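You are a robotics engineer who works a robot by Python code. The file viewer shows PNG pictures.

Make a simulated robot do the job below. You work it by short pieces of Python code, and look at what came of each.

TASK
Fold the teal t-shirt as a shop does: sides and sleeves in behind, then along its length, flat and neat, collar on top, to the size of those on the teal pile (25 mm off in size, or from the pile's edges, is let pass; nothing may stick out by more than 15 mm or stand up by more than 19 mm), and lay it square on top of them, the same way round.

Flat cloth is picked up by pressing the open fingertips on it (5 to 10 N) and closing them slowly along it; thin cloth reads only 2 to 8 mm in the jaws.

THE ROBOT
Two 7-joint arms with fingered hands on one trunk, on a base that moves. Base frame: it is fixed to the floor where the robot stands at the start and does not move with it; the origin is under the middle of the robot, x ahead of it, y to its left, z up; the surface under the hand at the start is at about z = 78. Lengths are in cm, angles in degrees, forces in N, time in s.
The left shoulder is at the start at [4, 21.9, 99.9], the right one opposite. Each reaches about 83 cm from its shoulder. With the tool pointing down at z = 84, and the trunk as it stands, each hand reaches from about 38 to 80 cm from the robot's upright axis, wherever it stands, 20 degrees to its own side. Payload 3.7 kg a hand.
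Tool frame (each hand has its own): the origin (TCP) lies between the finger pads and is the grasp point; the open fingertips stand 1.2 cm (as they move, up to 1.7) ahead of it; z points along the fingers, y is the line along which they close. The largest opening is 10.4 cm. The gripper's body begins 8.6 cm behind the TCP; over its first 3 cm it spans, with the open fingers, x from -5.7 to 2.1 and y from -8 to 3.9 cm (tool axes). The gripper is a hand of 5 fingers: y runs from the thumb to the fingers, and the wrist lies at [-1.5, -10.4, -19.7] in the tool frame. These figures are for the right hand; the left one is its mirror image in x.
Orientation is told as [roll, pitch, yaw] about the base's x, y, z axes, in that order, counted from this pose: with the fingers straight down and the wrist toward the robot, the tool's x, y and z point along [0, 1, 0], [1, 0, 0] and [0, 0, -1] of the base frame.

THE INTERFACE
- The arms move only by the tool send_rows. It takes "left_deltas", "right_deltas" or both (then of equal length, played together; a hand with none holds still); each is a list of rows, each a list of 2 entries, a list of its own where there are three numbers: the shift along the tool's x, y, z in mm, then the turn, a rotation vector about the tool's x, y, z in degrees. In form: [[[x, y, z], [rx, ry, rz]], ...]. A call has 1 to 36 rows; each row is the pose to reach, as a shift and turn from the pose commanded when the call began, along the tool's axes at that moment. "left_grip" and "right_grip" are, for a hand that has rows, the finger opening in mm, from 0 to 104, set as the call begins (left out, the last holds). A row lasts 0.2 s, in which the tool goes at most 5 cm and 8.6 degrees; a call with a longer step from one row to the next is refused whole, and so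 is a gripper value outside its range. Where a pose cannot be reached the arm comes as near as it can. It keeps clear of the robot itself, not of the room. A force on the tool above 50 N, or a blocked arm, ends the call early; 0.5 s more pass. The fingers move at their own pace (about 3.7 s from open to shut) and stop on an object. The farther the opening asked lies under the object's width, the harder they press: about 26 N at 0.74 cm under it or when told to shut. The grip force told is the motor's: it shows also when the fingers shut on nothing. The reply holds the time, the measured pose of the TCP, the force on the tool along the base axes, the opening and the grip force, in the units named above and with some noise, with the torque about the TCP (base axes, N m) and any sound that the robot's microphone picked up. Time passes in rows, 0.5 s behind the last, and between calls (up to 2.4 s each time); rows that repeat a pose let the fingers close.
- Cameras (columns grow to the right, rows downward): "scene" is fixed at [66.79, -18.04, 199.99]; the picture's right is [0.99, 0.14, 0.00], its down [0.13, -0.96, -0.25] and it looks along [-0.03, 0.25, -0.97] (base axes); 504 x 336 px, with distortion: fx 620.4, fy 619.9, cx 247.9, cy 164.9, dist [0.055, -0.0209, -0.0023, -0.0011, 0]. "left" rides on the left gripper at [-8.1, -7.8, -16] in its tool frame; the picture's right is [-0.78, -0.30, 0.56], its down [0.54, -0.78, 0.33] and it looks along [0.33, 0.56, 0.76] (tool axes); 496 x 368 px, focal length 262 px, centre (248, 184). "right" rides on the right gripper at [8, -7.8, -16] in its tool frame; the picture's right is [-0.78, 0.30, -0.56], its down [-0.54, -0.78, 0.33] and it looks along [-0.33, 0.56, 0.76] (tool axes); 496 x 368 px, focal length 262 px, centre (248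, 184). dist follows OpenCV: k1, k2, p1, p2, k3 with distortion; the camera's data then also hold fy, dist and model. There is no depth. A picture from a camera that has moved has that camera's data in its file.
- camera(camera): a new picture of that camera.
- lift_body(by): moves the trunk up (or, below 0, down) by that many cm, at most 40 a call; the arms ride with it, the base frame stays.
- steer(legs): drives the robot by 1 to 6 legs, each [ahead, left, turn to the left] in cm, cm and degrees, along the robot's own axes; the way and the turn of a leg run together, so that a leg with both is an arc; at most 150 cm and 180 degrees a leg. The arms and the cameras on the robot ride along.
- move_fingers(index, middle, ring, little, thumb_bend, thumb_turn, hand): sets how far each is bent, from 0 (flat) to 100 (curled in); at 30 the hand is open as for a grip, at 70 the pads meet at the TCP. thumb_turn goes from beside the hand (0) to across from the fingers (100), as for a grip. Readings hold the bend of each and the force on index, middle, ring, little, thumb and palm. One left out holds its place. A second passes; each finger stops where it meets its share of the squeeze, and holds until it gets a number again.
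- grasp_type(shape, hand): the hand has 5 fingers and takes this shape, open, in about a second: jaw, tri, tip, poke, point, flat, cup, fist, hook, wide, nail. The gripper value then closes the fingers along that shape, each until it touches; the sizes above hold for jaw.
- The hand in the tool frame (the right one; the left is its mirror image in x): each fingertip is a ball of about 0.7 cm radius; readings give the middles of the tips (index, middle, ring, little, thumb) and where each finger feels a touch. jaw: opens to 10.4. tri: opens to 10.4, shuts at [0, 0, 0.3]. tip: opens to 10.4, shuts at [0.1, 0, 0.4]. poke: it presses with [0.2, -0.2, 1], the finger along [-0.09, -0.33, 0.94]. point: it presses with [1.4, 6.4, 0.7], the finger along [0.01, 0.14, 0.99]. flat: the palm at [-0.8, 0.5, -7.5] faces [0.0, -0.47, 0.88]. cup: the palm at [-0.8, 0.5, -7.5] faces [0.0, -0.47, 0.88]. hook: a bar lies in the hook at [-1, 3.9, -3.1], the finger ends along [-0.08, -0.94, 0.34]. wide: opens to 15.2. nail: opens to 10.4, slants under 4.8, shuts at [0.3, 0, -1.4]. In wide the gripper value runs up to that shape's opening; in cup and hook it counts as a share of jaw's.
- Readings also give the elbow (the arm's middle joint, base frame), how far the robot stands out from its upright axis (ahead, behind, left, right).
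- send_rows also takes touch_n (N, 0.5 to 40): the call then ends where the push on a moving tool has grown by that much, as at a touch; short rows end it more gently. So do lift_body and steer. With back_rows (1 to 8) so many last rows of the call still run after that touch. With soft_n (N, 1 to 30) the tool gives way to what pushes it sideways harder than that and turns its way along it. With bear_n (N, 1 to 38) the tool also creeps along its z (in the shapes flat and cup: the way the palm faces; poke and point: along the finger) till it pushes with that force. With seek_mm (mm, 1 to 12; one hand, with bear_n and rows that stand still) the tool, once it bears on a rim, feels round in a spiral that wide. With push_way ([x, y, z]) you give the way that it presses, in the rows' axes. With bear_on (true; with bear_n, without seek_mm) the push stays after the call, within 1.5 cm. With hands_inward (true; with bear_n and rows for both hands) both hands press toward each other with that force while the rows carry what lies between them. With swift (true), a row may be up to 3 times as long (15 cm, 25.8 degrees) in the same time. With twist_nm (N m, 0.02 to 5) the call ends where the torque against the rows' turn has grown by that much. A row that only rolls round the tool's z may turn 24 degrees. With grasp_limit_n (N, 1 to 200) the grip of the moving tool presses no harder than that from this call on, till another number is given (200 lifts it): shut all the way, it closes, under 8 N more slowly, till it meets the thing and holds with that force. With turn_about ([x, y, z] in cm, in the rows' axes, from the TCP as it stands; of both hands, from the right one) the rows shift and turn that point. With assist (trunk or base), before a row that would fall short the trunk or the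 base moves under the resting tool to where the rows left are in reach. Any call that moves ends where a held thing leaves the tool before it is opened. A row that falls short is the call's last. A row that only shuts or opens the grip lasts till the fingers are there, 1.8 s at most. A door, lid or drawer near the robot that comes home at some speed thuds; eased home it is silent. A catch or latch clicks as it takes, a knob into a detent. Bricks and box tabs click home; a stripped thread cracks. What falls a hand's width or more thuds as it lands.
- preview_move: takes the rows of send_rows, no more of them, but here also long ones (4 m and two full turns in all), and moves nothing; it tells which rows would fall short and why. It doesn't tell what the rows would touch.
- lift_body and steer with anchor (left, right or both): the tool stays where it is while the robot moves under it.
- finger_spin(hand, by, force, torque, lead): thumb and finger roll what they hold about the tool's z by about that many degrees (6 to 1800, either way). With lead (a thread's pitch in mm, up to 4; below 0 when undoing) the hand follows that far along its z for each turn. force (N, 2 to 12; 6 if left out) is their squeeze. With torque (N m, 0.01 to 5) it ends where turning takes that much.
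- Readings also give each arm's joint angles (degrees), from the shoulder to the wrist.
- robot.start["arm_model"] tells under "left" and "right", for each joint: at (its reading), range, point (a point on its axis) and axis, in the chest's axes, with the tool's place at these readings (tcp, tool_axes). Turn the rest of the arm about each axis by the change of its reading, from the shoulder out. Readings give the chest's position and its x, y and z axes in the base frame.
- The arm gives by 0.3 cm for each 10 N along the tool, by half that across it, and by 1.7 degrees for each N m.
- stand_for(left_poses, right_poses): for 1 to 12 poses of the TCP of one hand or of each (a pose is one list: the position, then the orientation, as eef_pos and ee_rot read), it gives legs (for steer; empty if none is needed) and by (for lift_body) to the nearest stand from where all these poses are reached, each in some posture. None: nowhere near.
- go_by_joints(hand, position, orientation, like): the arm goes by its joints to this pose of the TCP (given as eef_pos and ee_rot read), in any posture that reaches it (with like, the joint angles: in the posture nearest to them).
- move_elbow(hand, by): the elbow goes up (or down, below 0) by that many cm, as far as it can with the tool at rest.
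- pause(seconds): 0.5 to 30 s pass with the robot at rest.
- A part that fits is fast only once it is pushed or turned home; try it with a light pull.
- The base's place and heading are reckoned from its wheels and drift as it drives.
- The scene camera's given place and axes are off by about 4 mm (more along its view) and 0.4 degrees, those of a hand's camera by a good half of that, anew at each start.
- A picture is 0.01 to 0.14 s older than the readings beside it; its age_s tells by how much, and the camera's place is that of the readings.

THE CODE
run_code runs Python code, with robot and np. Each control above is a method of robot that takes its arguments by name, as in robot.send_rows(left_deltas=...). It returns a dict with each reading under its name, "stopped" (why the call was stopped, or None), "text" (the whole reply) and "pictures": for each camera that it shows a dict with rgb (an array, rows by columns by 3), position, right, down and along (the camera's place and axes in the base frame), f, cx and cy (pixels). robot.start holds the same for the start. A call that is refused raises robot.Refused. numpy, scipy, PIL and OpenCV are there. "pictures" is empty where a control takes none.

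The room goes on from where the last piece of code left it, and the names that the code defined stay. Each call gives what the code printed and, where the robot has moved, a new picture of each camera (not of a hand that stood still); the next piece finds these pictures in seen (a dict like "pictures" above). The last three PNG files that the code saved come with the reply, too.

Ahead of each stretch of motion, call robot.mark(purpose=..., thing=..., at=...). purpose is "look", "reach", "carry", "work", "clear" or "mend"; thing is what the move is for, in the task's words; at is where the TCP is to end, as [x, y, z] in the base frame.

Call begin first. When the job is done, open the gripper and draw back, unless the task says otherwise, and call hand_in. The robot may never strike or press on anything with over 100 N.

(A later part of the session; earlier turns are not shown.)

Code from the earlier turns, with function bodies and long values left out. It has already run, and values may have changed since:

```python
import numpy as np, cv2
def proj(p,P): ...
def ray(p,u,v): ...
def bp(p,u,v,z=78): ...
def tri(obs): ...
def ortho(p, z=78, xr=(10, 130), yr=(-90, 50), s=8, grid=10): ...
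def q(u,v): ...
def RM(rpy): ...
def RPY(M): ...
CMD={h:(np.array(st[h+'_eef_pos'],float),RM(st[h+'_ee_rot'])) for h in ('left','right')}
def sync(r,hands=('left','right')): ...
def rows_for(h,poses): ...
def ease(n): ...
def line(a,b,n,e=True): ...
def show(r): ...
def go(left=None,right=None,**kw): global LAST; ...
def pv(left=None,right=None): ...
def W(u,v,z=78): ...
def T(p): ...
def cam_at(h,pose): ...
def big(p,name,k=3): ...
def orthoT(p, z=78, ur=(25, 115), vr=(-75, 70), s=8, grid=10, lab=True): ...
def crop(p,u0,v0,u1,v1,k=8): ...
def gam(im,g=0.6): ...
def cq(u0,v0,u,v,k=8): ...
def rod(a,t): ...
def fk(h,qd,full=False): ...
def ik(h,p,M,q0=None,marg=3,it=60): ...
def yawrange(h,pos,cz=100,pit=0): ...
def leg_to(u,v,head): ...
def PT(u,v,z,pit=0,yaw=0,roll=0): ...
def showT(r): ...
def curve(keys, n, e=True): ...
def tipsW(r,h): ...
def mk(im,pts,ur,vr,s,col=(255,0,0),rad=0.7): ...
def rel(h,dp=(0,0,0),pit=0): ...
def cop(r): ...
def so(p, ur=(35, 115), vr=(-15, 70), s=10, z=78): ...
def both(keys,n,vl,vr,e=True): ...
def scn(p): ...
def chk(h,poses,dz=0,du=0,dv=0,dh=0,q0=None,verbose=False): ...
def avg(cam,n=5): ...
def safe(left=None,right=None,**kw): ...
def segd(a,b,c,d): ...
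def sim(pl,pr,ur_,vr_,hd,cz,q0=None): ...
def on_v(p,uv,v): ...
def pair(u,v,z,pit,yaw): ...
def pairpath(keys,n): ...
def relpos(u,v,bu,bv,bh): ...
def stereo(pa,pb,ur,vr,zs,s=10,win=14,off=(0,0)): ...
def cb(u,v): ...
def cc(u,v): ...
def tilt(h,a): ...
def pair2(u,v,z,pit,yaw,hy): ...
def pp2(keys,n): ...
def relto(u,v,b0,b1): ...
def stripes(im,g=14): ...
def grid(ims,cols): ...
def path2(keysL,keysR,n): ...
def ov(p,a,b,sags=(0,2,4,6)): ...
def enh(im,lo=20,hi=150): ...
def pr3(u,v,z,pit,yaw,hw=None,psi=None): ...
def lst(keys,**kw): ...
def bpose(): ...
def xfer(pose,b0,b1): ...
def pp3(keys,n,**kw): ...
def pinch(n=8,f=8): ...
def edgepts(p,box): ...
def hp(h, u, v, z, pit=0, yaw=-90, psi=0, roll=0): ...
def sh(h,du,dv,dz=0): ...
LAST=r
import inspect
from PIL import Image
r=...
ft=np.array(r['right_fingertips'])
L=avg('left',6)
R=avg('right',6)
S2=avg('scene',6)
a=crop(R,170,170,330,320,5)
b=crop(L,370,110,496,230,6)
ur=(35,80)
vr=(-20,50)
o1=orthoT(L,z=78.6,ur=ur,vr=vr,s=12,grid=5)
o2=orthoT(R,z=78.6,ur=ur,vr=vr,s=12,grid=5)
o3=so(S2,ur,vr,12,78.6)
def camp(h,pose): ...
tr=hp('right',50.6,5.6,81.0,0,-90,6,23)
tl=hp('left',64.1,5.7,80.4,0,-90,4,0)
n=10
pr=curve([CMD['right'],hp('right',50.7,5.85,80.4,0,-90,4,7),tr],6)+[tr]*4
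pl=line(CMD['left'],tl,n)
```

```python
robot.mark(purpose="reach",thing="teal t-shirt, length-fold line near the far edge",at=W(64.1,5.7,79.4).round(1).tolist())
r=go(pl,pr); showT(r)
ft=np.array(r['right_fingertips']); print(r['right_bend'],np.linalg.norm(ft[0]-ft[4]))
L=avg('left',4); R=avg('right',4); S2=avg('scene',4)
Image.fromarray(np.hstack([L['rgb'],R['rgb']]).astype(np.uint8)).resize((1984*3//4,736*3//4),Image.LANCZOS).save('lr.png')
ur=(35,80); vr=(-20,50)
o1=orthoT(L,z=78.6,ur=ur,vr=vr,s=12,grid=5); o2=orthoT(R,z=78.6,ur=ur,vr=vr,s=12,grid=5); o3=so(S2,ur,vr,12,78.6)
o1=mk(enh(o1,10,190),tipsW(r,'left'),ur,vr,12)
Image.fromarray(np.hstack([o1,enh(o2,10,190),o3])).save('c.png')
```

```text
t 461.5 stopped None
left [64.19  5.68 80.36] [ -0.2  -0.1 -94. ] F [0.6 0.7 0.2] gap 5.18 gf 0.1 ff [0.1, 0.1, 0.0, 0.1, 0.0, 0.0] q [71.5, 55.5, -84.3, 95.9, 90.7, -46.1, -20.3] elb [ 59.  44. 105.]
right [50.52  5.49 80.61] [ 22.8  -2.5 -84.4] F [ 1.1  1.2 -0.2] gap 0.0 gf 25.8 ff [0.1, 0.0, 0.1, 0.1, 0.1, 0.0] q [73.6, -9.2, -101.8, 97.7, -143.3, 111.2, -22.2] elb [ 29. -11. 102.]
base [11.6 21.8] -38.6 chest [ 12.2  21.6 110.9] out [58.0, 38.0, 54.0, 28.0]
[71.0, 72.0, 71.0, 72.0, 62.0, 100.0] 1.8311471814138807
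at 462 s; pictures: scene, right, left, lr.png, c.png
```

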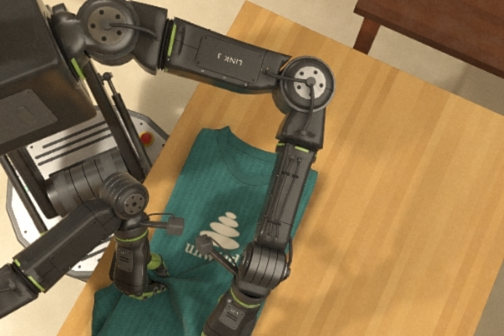

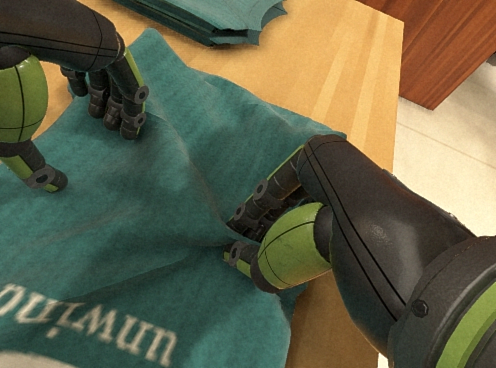

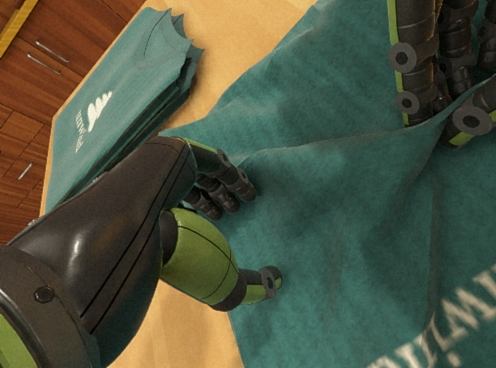

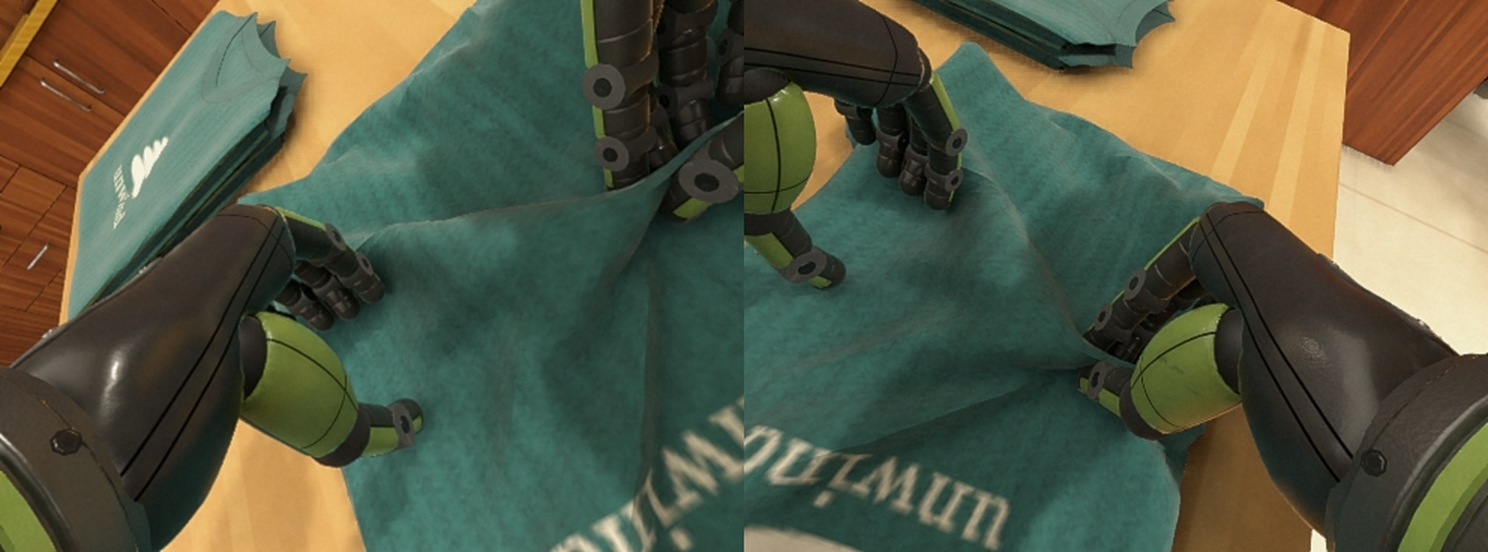

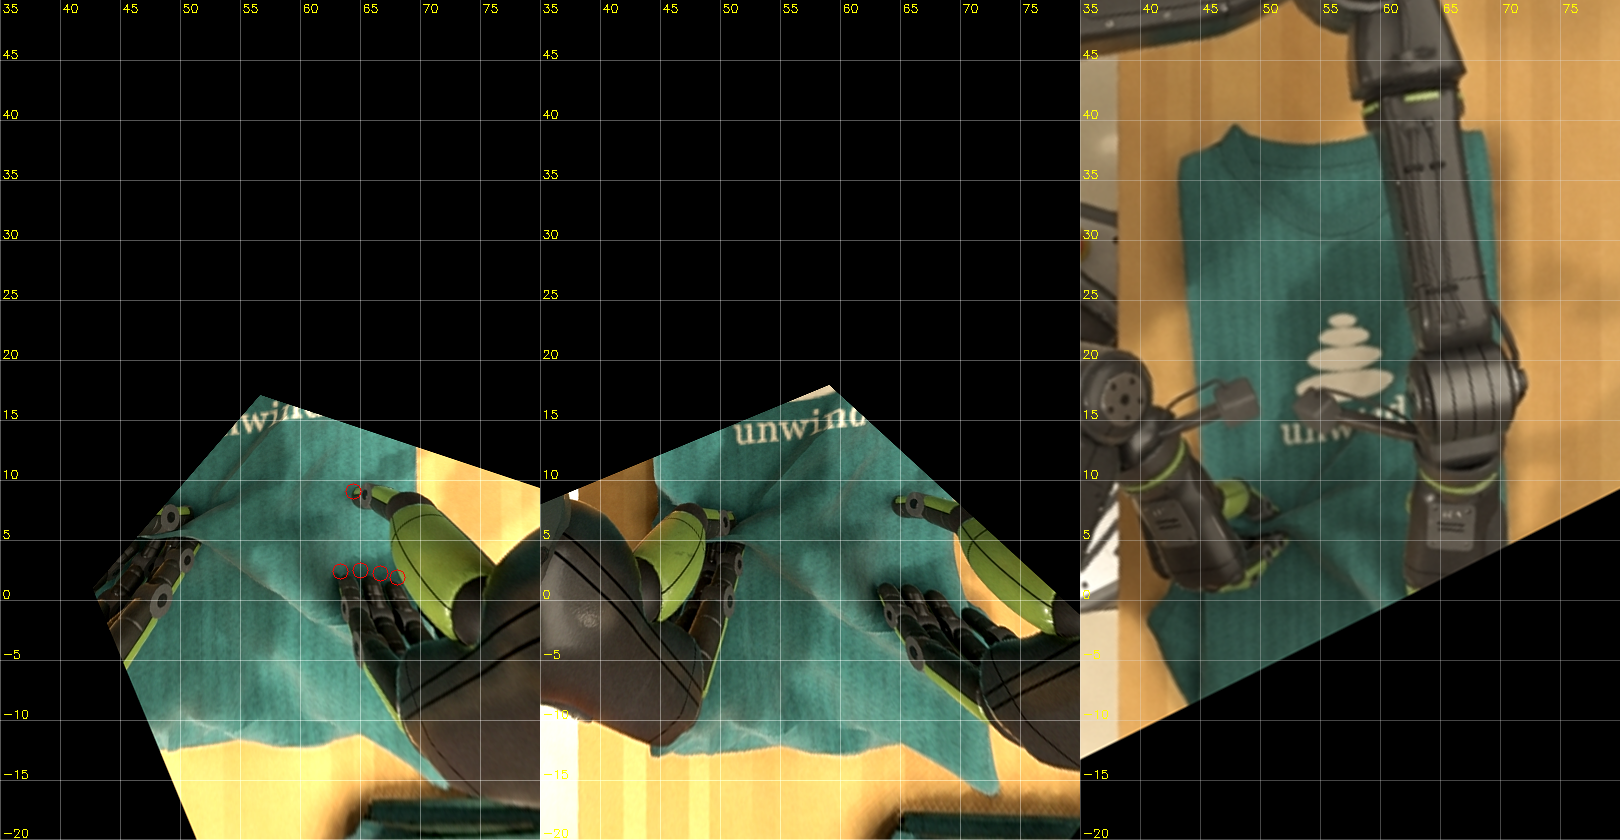

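```python
tl=hp('left',63.9,5.4,80.1,0,-90,4,0)
r=go(left=line(CMD['left'],tl,2,False)+[tl]*6,bear_n=8); showT(r)
r=go(left=[CMD['left']]*12,bear_n=8,left_grip=0); showT(r)
if r['stopped']:
    r=go(left=[CMD['left']]*5,bear_n=8,left_grip=0); showT(r)
for h in ('left','right'):
    ft=np.array(r[h+'_fingertips']); print(r[h+'_bend'],ft.tolist(),np.linalg.norm(ft[0]-ft[4]))
def look(n=4,z=78.6,ur=(35,80),vr=(-20,50)):
    global L,R,S2
    L=avg('left',n); R=avg('right',n); S2=avg('scene',n)
    Image.fromarray(np.hstack([L['rgb'],R['rgb']]).astype(np.uint8)).resize((1984*3//4,736*3//4),Image.LANCZOS).save('lr.png')
    o1=orthoT(L,z=z,ur=ur,vr=vr,s=12,grid=5); o2=orthoT(R,z=z,ur=ur,vr=vr,s=12,grid=5); o3=so(S2,ur,vr,12,z)
    Image.fromarray(np.hstack([enh(o1,10,190),enh(o2,10,190),o3])).save('c.png')
look()
```

```text
t 463.3 stopped None
left [63.98  5.35 79.25] [  0.   -0.4 -94. ] F [-0.6  1.7  9.1] gap 5.16 gf 0.0 ff [0.0, 0.0, 0.0, 0.0, 0.0, 0.0] q [70.1, 54.6, -84.4, 95.1, 89.8, -44.6, -20.4] elb [ 59.  44. 104.]
right [50.49  5.49 80.62] [ 22.8  -2.5 -84.4] F [ 1.2  1.2 -0.2] gap 0.0 gf 25.7 ff [0.0, 0.0, 0.0, 0.0, 0.1, 0.1] q [73.6, -9.2, -101.8, 97.5, -143.3, 111.1, -22.3] elb [ 29. -11. 102.]
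base [11.6 21.8] -38.6 chest [ 12.1  21.6 110.9] out [58.0, 38.0, 54.0, 28.0]
t 468.1 stopped None
left [64.    5.3  79.29] [  0.1  -0.3 -94. ] F [1.2 0.8 8.2] gap 0.0 gf 26.2 ff [0.0, 0.0, 0.0, 0.1, 0.0, 0.0] q [70.2, 54.5, -84.4, 95.1, 89.6, -44.7, -20.2] elb [ 59.  44. 104.]
right [50.5   5.48 80.63] [ 22.8  -2.5 -84.4] F [ 0.7  1.1 -0.2] gap 0.0 gf 25.9 ff [0.0, 0.0, 0.1, 0.1, 0.1, 0.0] q [73.6, -9.2, -101.8, 97.6, -143.3, 111.2, -22.2] elb [ 29. -11. 102.]
base [11.6 21.8] -38.6 chest [ 12.2  21.6 110.9] out [57.0, 38.0, 54.0, 28.0]
[70.0, 71.0, 71.0, 72.0, 65.0, 100.0] [[-0.7, 0.03, 0.35], [1.19, 0.09, 0.34], [2.65, 0.01, 0.05], [4.29, 0.19, -1.23], [-0.09, -1.53, 0.3]] 1.675768480429203
[71.0, 72.0, 71.0, 72.0, 62.0, 100.0] [[0.59, -0.09, 0.33], [-1.05, -0.07, 0.22], [-2.77, 0.15, 0.05], [-4.2, 0.21, -1.16], [0.0, -1.82, 0.22]] 1.8311471814138807
at 468 s; pictures: scene, left, lr.png, c.png
```

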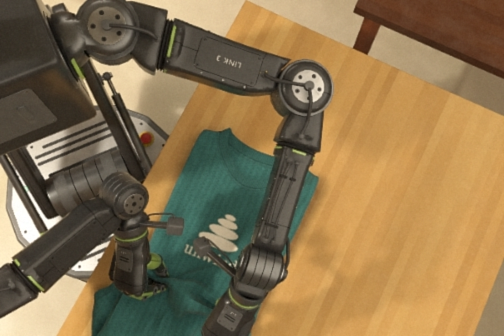

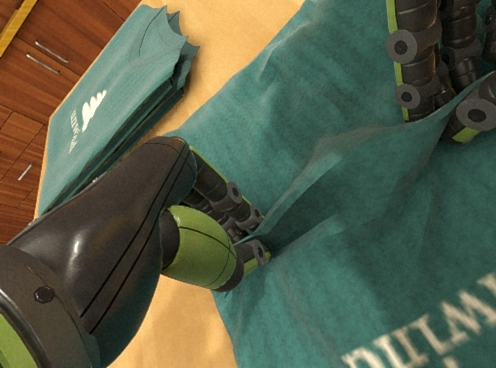

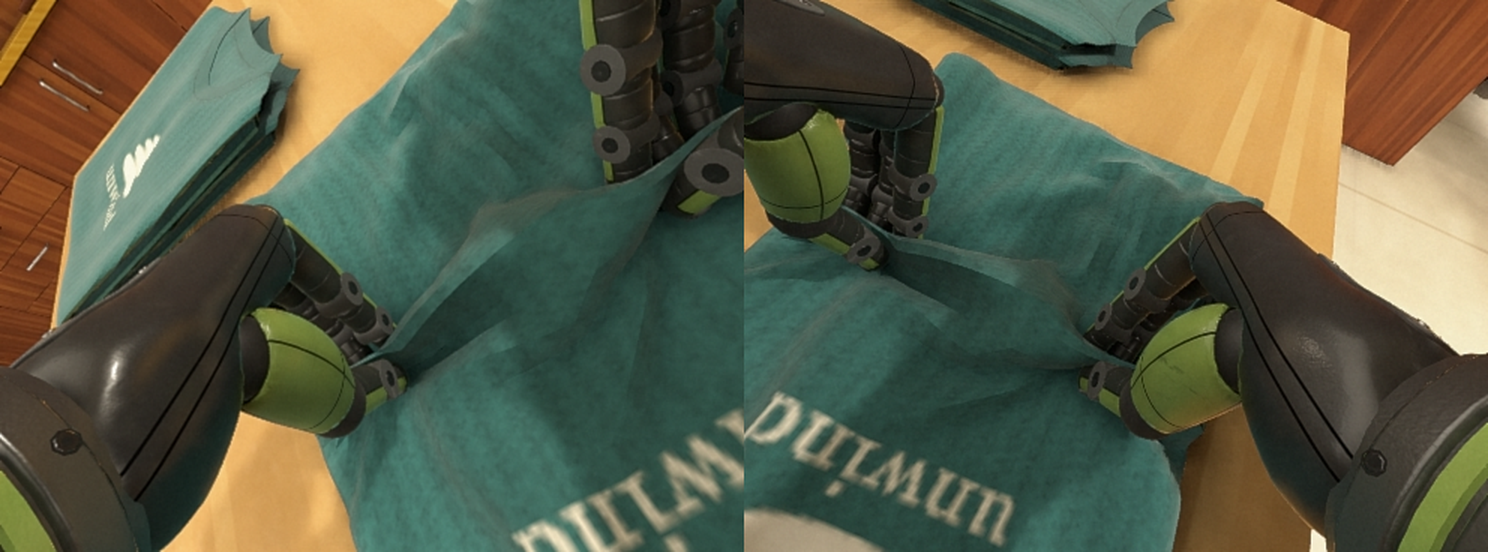

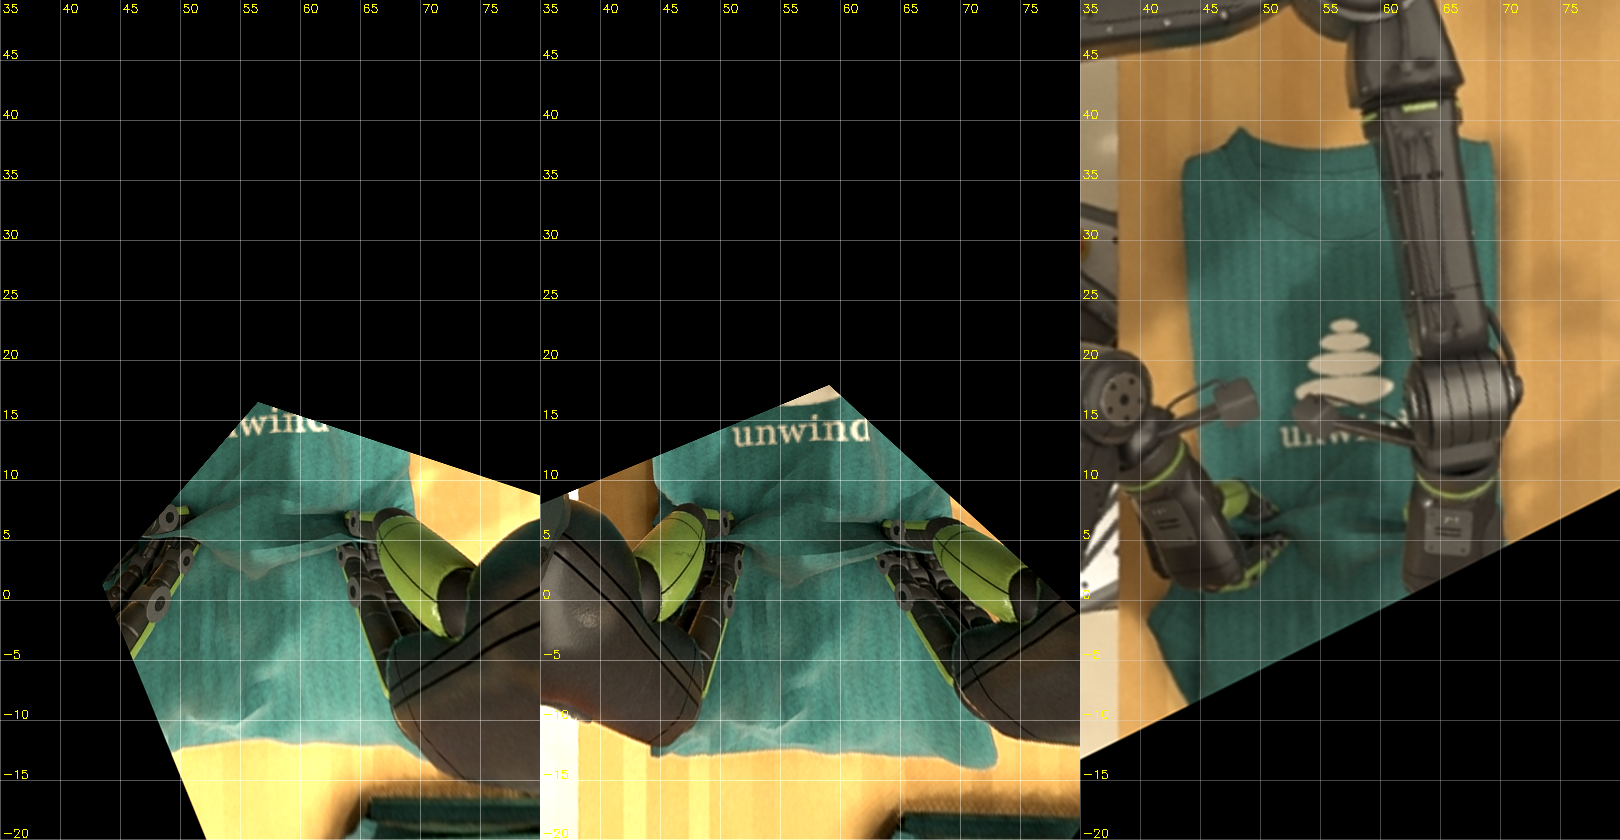

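```python
UC=57.2
def pair(u,v,z,pit=0,yaw=-90,hw=7.1,psi=8,roll=10):
    c,s=np.cos(np.radians(yaw)),np.sin(np.radians(yaw))
    return hp('left',u-s*hw,v+c*hw,z,pit,yaw,psi,roll),hp('right',u+s*hw,v-c*hw,z,pit,yaw,psi,roll)
a,b=pair(UC,3.0,86.5)
pl=line(CMD['left'],a,9); pr=line(CMD['right'],b,9)
print([round(float(np.linalg.norm(camp('left',x)-camp('right',y))),1) for x,y in zip(pl,pr)])
print(T(a[0]),T(b[0]))
robot.mark(purpose="work",thing="teal t-shirt, lifting the length-fold line",at=a[0].round(1).tolist())
r=safe(pl,pr); showT(r)
for h in ('left','right'):
    ft=np.array(r[h+'_fingertips']); print(r[h+'_bend'],np.linalg.norm(ft[0]-ft[4]))
look()
```

```text
[6.4, 6.3, 6.2, 6.2, 6.1, 6.1, 6.2, 6.2, 6.3]
[64.3  3.  86.5] [50.1  3.  86.5]
t 470.3 stopped None
left [64.27  3.03 86.1 ] [-10.3  -1.2 -97.9] F [-0.   0.6 -0.5] gap 0.0 gf 26.0 ff [0.0, 0.1, 0.1, 0.0, 0.0, 0.1] q [74.9, 49.1, -77.4, 84.3, 106.9, -60.0, -29.2] elb [ 60.  40. 106.]
right [50.04  2.9  86.15] [  9.7  -1.7 -81.9] F [ 1.1  1.2 -0.1] gap 0.0 gf 26.0 ff [0.0, 0.1, 0.1, 0.0, 0.0, 0.0] q [81.3, -7.5, -93.4, 95.8, -129.1, 115.6, -36.6] elb [ 29. -13. 106.]
base [11.6 21.8] -38.6 chest [ 12.3  21.5 110.9] out [60.0, 38.0, 52.0, 28.0]
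[70.0, 71.0, 71.0, 72.0, 66.0, 100.0] 1.825951806592934
[71.0, 72.0, 71.0, 72.0, 62.0, 100.0] 1.8311471814138807
at 473 s; pictures: scene, right, left, lr.png, c.png
```

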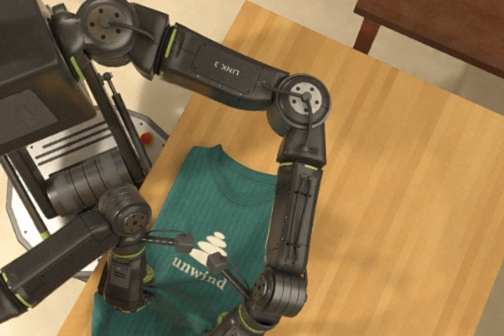

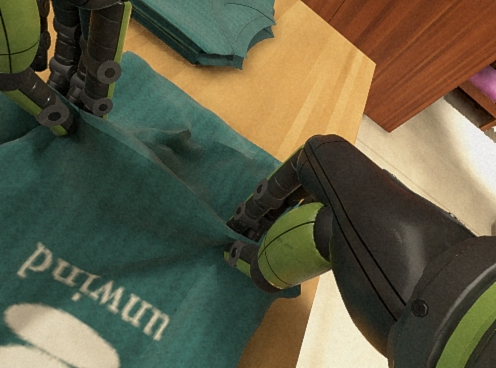

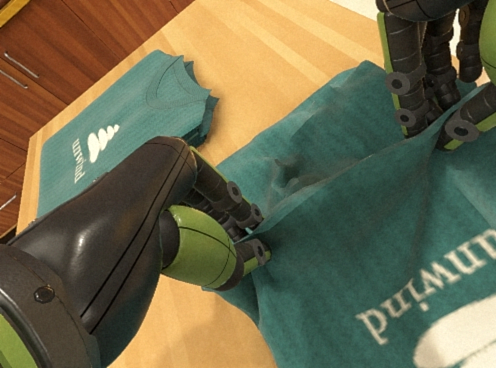

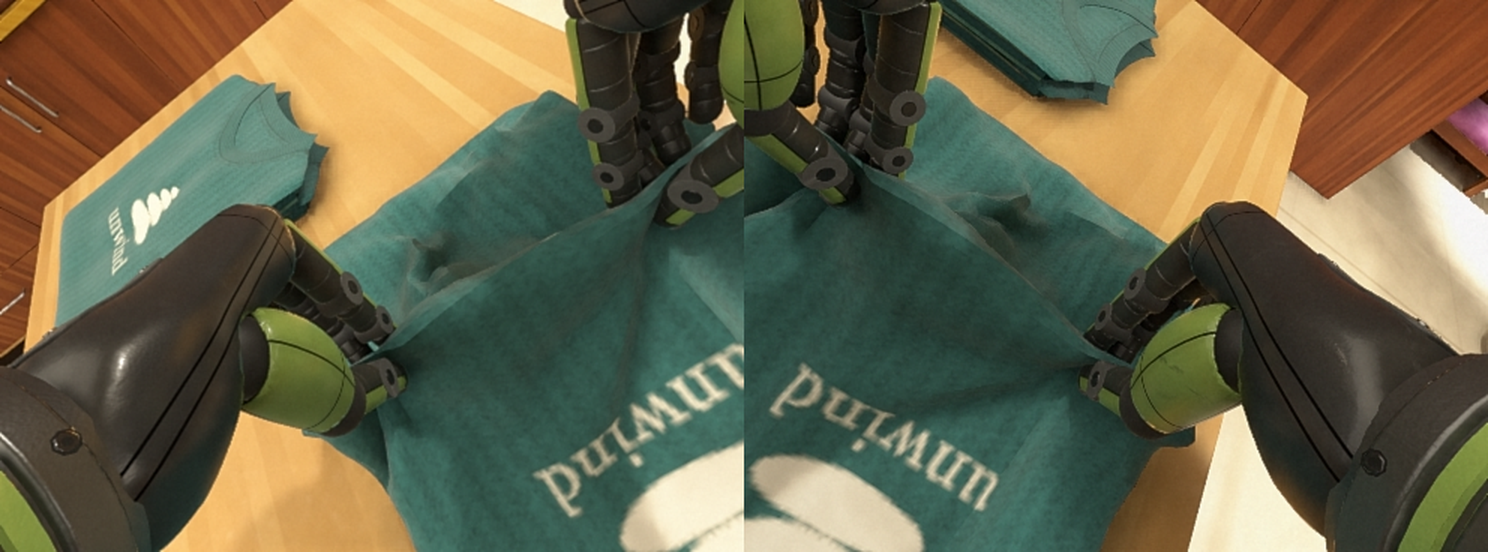

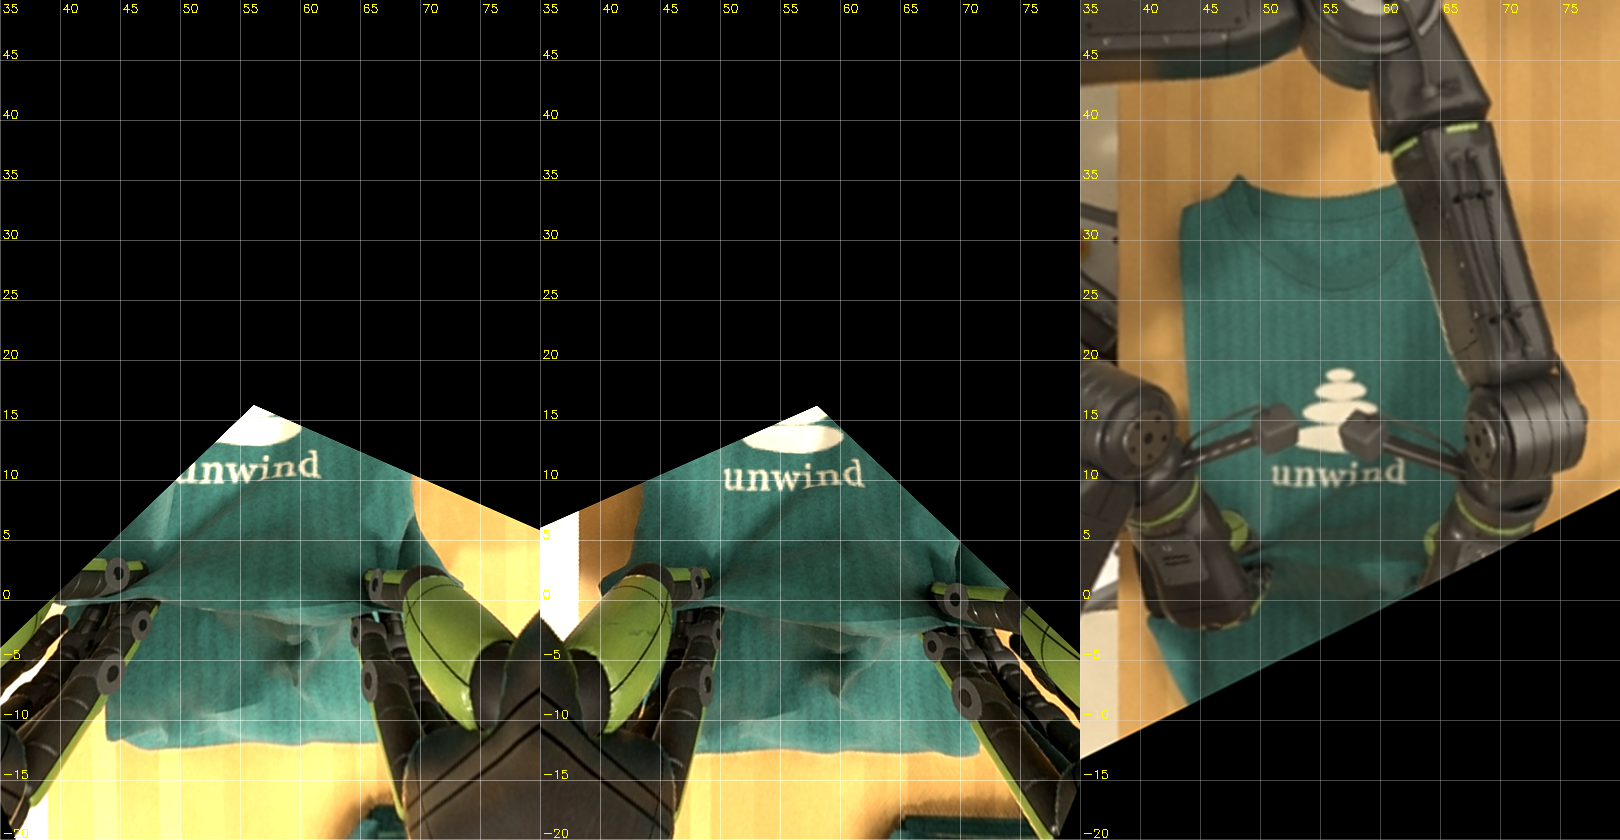

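```python
L=avg('left',8); R=avg('right',8); S2=avg('scene',8)
a=crop(L,170,200,330,368,5); b=crop(R,170,200,330,368,5)
Image.fromarray(np.hstack([enh(a,10,150),enh(b,10,150)])).save('a.png')
a=crop(L,380,20,496,200,5); b=crop(R,0,20,116,200,5)
Image.fromarray(np.hstack([enh(a,10,150),enh(b,10,150)])).save('b.png')
a=crop(S2,80,230,290,336,6)
Image.fromarray(enh(a,10,170)).save('c.png')
```

```text
at 473 s; pictures: a.png, b.png, c.png
```

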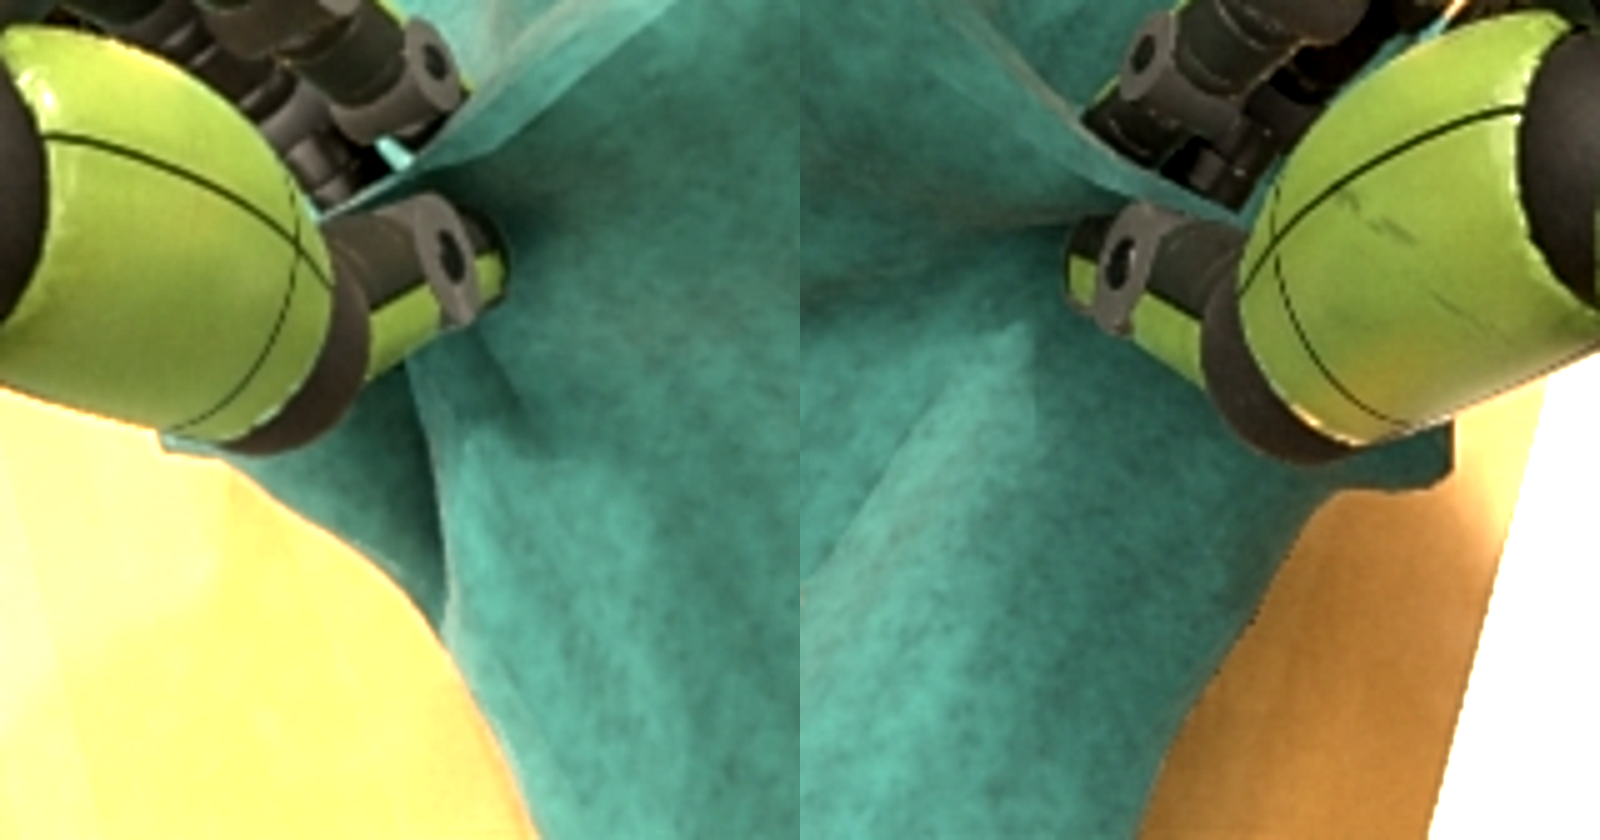

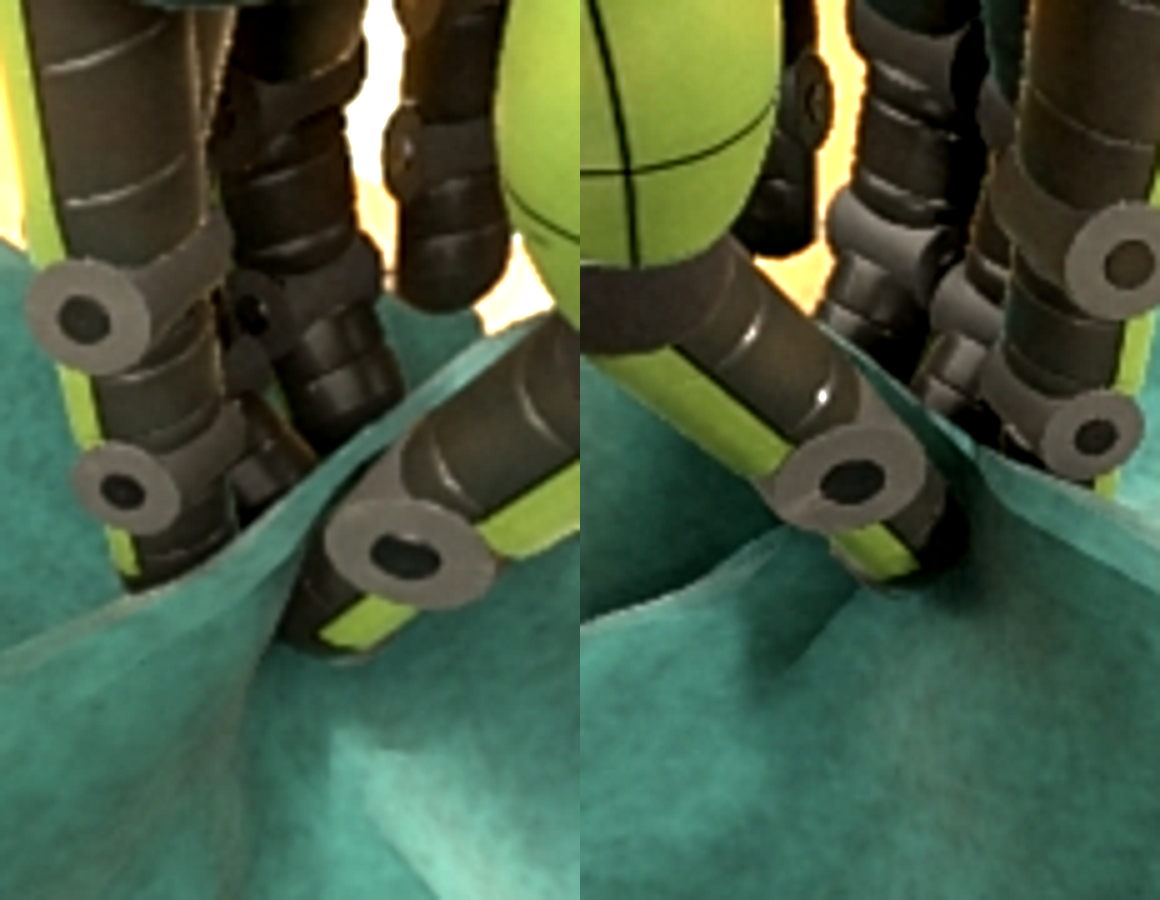

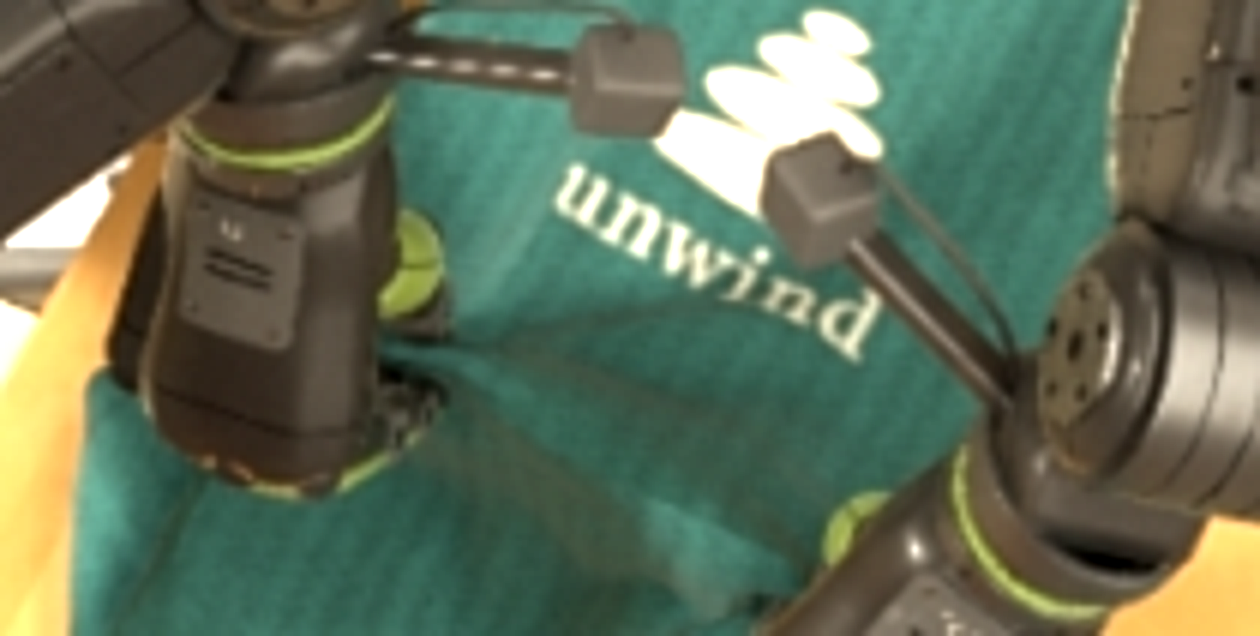

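```python
def ray(p,x,y):
    d=np.array(p['along'])+np.array(p['right'])*(x-p['cx'])/p['f']+np.array(p['down'])*(y-p['cy'])/p['f']
    return np.array(p['position']),d/np.linalg.norm(d)
def onv(p,x,y,v):
    o,d=ray(p,x,y); o=T(o); d=T(d); return (o+d*(v-o[1])/d[1]).round(1)
def onu(p,x,y,u):
    o,d=ray(p,x,y); o=T(o); d=T(d); return (o+d*(u-o[0])/d[0]).round(1)
def onz(p,x,y,z):
    o,d=ray(p,x,y); o=T(o); d=T(d); return (o+d*(z-o[2])/d[2]).round(1)
print(T(L['position']),T(R['position']))
for z in (78.5,80,82,84,85,86,87):
    print(z,'L corner',onz(L,202,289,z),'R corner',onz(R,300,295,z),'L fold/edge',onz(L,259,326,z),'R notch',onz(R,275,300,z))
print(T(tipsW(LAST,'left')[0]),T(tipsW(LAST,'left')[4]),T(tipsW(LAST,'right')[0]),T(tipsW(LAST,'right')[4]))
```

```text
[ 60.3305002   11.78368135 103.05      ] [ 53.98779101  11.98993418 102.93      ]
78.5 L corner [73.6  1.3 78.5] R corner [39.7  1.3 78.5] L fold/edge [69.4  7.2 78.5] R notch [42.2  3.2 78.5]
80 L corner [72.8  1.9 80. ] R corner [40.6  2.  80. ] L fold/edge [68.8  7.4 80. ] R notch [42.9  3.8 80. ]
82 L corner [71.7  2.8 82. ] R corner [41.8  2.9 82. ] L fold/edge [68.1  7.8 82. ] R notch [43.9  4.5 82. ]
84 L corner [70.6  3.6 84. ] R corner [42.9  3.7 84. ] L fold/edge [67.4  8.2 84. ] R notch [44.9  5.2 84. ]
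85 L corner [70.1  4.1 85. ] R corner [43.5  4.2 85. ] L fold/edge [67.   8.4 85. ] R notch [45.3  5.6 85. ]
86 L corner [69.5  4.5 86. ] R corner [44.1  4.6 86. ] L fold/edge [66.6  8.6 86. ] R notch [45.8  5.9 86. ]
87 L corner [69.   4.9 87. ] R corner [44.7  5.  87. ] L fold/edge [66.3  8.8 87. ] R notch [46.3  6.3 87. ]
[63.4928238   2.93836935 85.87499223] [64.3341328   4.55666945 85.78894599] [50.66125353  3.07234893 85.92155604] [49.8234519   4.70004622 85.87924812]
at 473 s; pictures: none, as the robot has not moved
```

```python
for z in (78.5,80,82,84,85,86):
    print(z,'R sees left end',onz(R,1,88,z),onz(R,47,84,z),'fold',onz(R,1,143,z),'| L sees right end',onz(L,488,83,z),onz(L,478,86,z))
a=crop(R,0,0,130,200,6); b=crop(L,366,0,496,200,6)
Image.fromarray(np.hstack([enh(a,5,110),enh(b,5,130)])).save('a.png')
print(tri([(L,259,326),(R,1,143)]) if True else '')
```

```text
78.5 R sees left end [74.4  0.7 78.5] [72.7 -2.4 78.5] fold [70.1  4.8 78.5] | L sees right end [39.6 -0.2 78.5] [40.3 -0.5 78.5]
80 R sees left end [73.1  1.4 80. ] [71.5 -1.5 80. ] fold [69.1  5.2 80. ] | L sees right end [40.9  0.5 80. ] [41.5  0.2 80. ]
82 R sees left end [71.5  2.3 82. ] [70.  -0.3 82. ] fold [67.8  5.8 82. ] | L sees right end [42.6  1.5 82. ] [43.2  1.2 82. ]
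84 R sees left end [69.8  3.2 84. ] [68.5  0.9 84. ] fold [66.4  6.4 84. ] | L sees right end [44.3  2.5 84. ] [44.8  2.2 84. ]
85 R sees left end [69.   3.7 85. ] [67.7  1.4 85. ] fold [65.8  6.7 85. ] | L sees right end [45.1  3.  85. ] [45.6  2.7 85. ]
86 R sees left end [68.1  4.2 86. ] [66.9  2.  86. ] fold [65.1  7.  86. ] | L sees right end [45.9  3.5 86. ] [46.4  3.2 86. ]
Traceback (most recent call last):
  File "code147", line 5, in <module>
    print(tri([(L,259,326),(R,1,143)]) if True else '')
          ~~~^^^^^^^^^^^^^^^^^^^^^^^^^
  File "code2", line 27, in tri
    d=ray(p,u,v); M=np.eye(3)-np.outer(d,d); A+=M;b+=M@p['position']
                    ~~~~~~~~~^~~~~~~~~~~~~~
ValueError: operands could not be broadcast together with shapes (3,3) (6,6)
at 473 s; pictures: a.png
```

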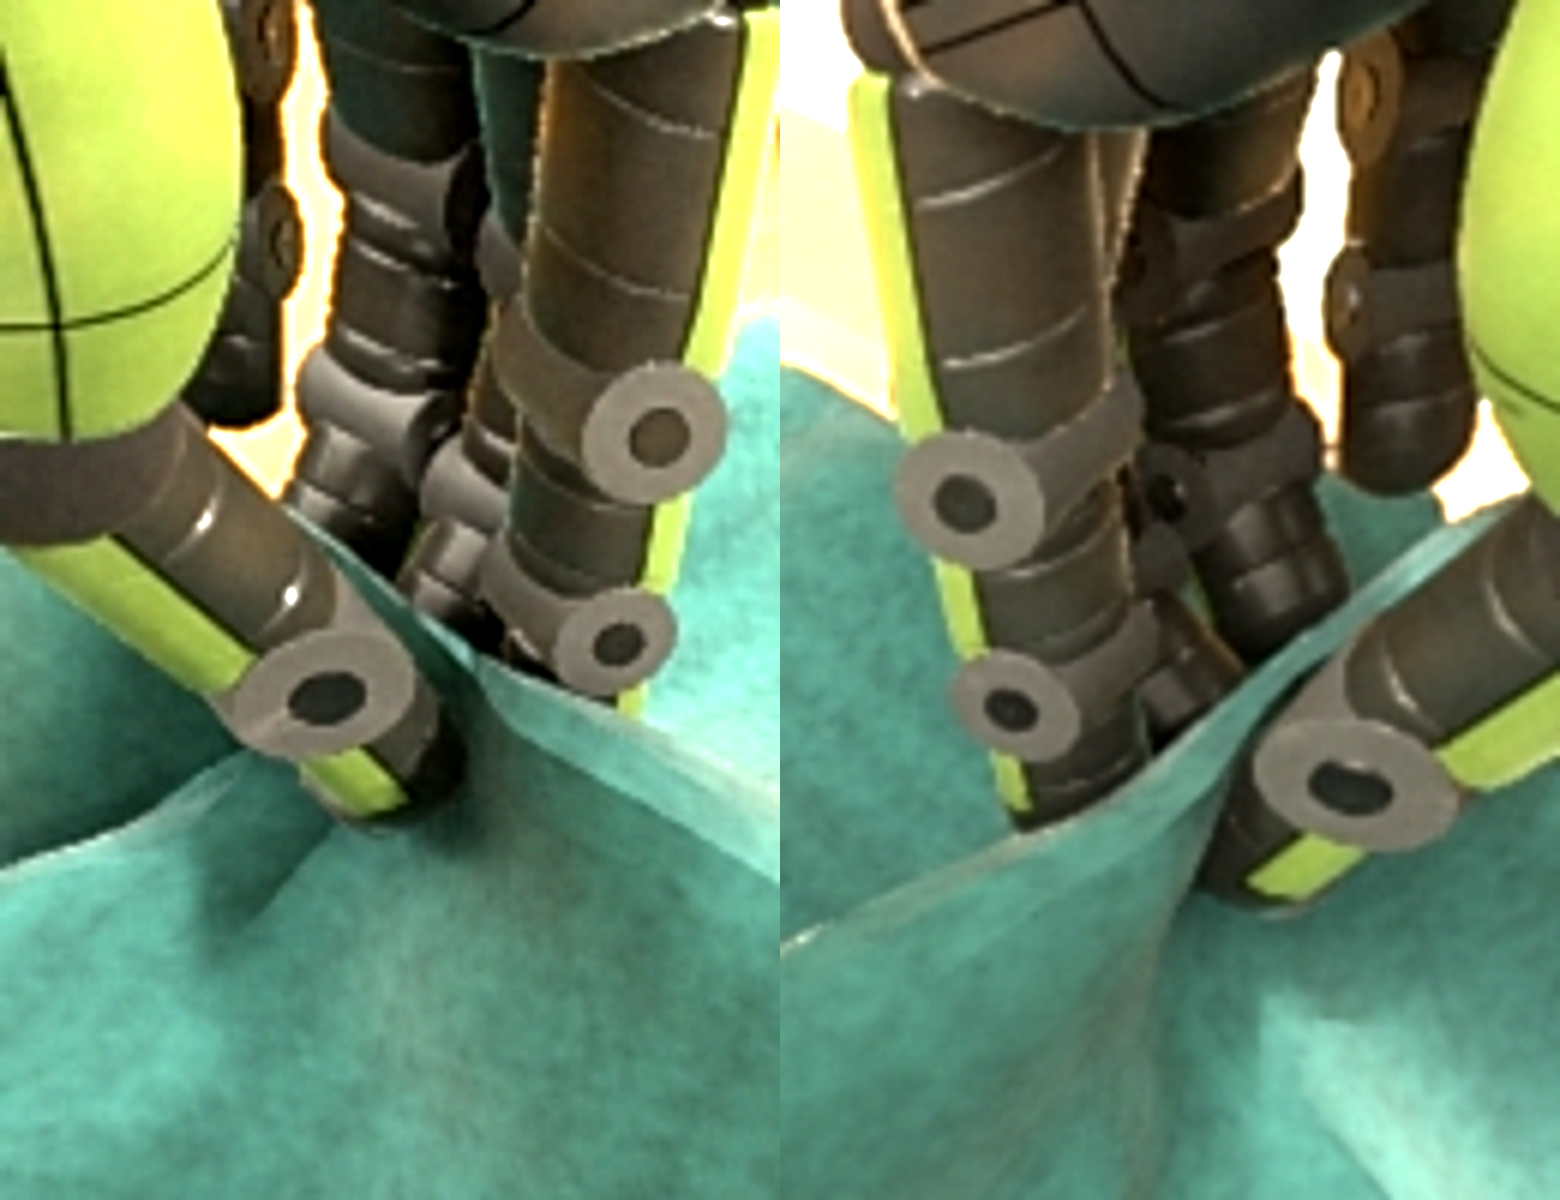

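```python
def ray(p,u,v):
    if p.get('dist') is not None and np.any(p.get('dist')):
        K=np.array([[p['f'],0,p['cx']],[0,p.get('fy',p['f']),p['cy']],[0,0,1.]])
        x,y=cv2.undistortPoints(np.array([[[u,v]]],float),K,np.array(p['dist'],float))[0,0]
    else: x,y=(u-p['cx'])/p['f'],(v-p['cy'])/p['f']
    d=np.array(p['along'])+np.array(p['right'])*x+np.array(p['down'])*y
    return d/np.linalg.norm(d)
def _on(p,x,y,i,c):
    o=T(p['position']); d=T(ray(p,x,y)); return (o+d*(c-o[i])/d[i]).round(1)
onu=lambda p,x,y,c:_on(p,x,y,0,c); onv=lambda p,x,y,c:_on(p,x,y,1,c); onz=lambda p,x,y,c:_on(p,x,y,2,c)
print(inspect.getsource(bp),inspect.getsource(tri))
print(T(bp(L,202,289,84)),proj(S2,bp(S2,100,100,78)))
print(LAST['trunk travel left (down, up)'])
for v,z in ((-1,92),(-2,95),(-3,98),(-3,102)):
    a,b=pair(UC,v,z); print(v,z); pv(line(CMD['left'],a,10),line(CMD['right'],b,10))
```

```text
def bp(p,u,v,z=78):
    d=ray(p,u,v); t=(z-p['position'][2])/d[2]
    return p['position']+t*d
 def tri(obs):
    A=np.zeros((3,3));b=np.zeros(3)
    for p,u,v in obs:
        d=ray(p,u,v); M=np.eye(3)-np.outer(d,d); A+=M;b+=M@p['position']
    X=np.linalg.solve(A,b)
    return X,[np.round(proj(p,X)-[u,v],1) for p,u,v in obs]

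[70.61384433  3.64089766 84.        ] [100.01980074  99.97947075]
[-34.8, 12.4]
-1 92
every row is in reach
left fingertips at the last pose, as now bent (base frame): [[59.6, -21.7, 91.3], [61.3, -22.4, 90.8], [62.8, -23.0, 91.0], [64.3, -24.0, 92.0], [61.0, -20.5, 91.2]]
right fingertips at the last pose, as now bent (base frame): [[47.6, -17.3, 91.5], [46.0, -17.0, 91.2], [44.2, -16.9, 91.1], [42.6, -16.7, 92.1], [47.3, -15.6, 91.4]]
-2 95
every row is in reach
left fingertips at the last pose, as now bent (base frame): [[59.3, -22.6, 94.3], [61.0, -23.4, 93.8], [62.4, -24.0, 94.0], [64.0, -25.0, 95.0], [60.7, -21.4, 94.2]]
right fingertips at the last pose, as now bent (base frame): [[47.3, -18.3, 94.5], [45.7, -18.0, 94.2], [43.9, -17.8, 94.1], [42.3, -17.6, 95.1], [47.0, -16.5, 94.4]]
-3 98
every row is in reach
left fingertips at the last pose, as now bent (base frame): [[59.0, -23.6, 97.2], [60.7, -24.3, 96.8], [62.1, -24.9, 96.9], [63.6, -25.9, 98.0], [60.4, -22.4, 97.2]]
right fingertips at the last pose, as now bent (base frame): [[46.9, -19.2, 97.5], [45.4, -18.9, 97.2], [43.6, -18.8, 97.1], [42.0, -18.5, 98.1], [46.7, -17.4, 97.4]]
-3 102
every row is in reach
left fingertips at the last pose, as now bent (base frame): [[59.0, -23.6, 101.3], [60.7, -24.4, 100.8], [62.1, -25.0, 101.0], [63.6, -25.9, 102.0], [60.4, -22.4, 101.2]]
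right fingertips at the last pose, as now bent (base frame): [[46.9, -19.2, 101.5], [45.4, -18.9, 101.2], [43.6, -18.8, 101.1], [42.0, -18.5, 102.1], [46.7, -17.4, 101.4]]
at 473 s; pictures: scene
```

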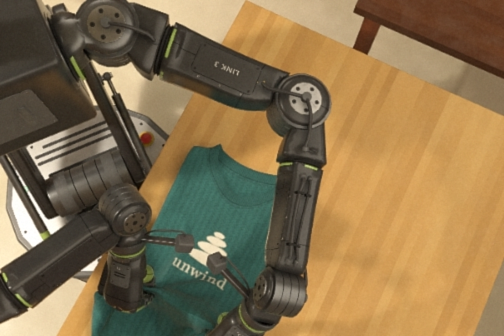

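```python
a,b=pair(UC,-3,98.4)
robot.mark(purpose="work",thing="teal t-shirt, lifting the length-fold line",at=a[0].round(1).tolist())
r=safe(line(CMD['left'],a,14),line(CMD['right'],b,14)); showT(r)
look(ur=(35,80),vr=(-25,35))
```

```text
t 475.7 stopped None
left [64.27 -2.98 97.94] [-10.   -1.1 -97.8] F [-0.3  0.5 -1. ] gap 0.0 gf 25.6 ff [0.0, 0.0, 0.0, 0.0, 0.1, 0.0] q [89.0, 38.4, -76.2, 74.3, 108.9, -70.7, -22.1] elb [ 60.  34. 111.]
right [50.09 -3.09 98.03] [  9.7  -1.7 -81.9] F [ 1.   1.1 -0.5] gap 0.0 gf 26.3 ff [0.0, 0.0, 0.0, 0.1, 0.0, 0.0] q [109.9, 1.1, -98.1, 98.7, -103.6, 103.3, -39.9] elb [ 26. -16. 122.]
base [11.6 21.8] -38.6 chest [ 12.3  21.5 111. ] out [64.0, 38.0, 47.0, 27.0]
at 476 s; pictures: scene, right, left, lr.png, c.png
```

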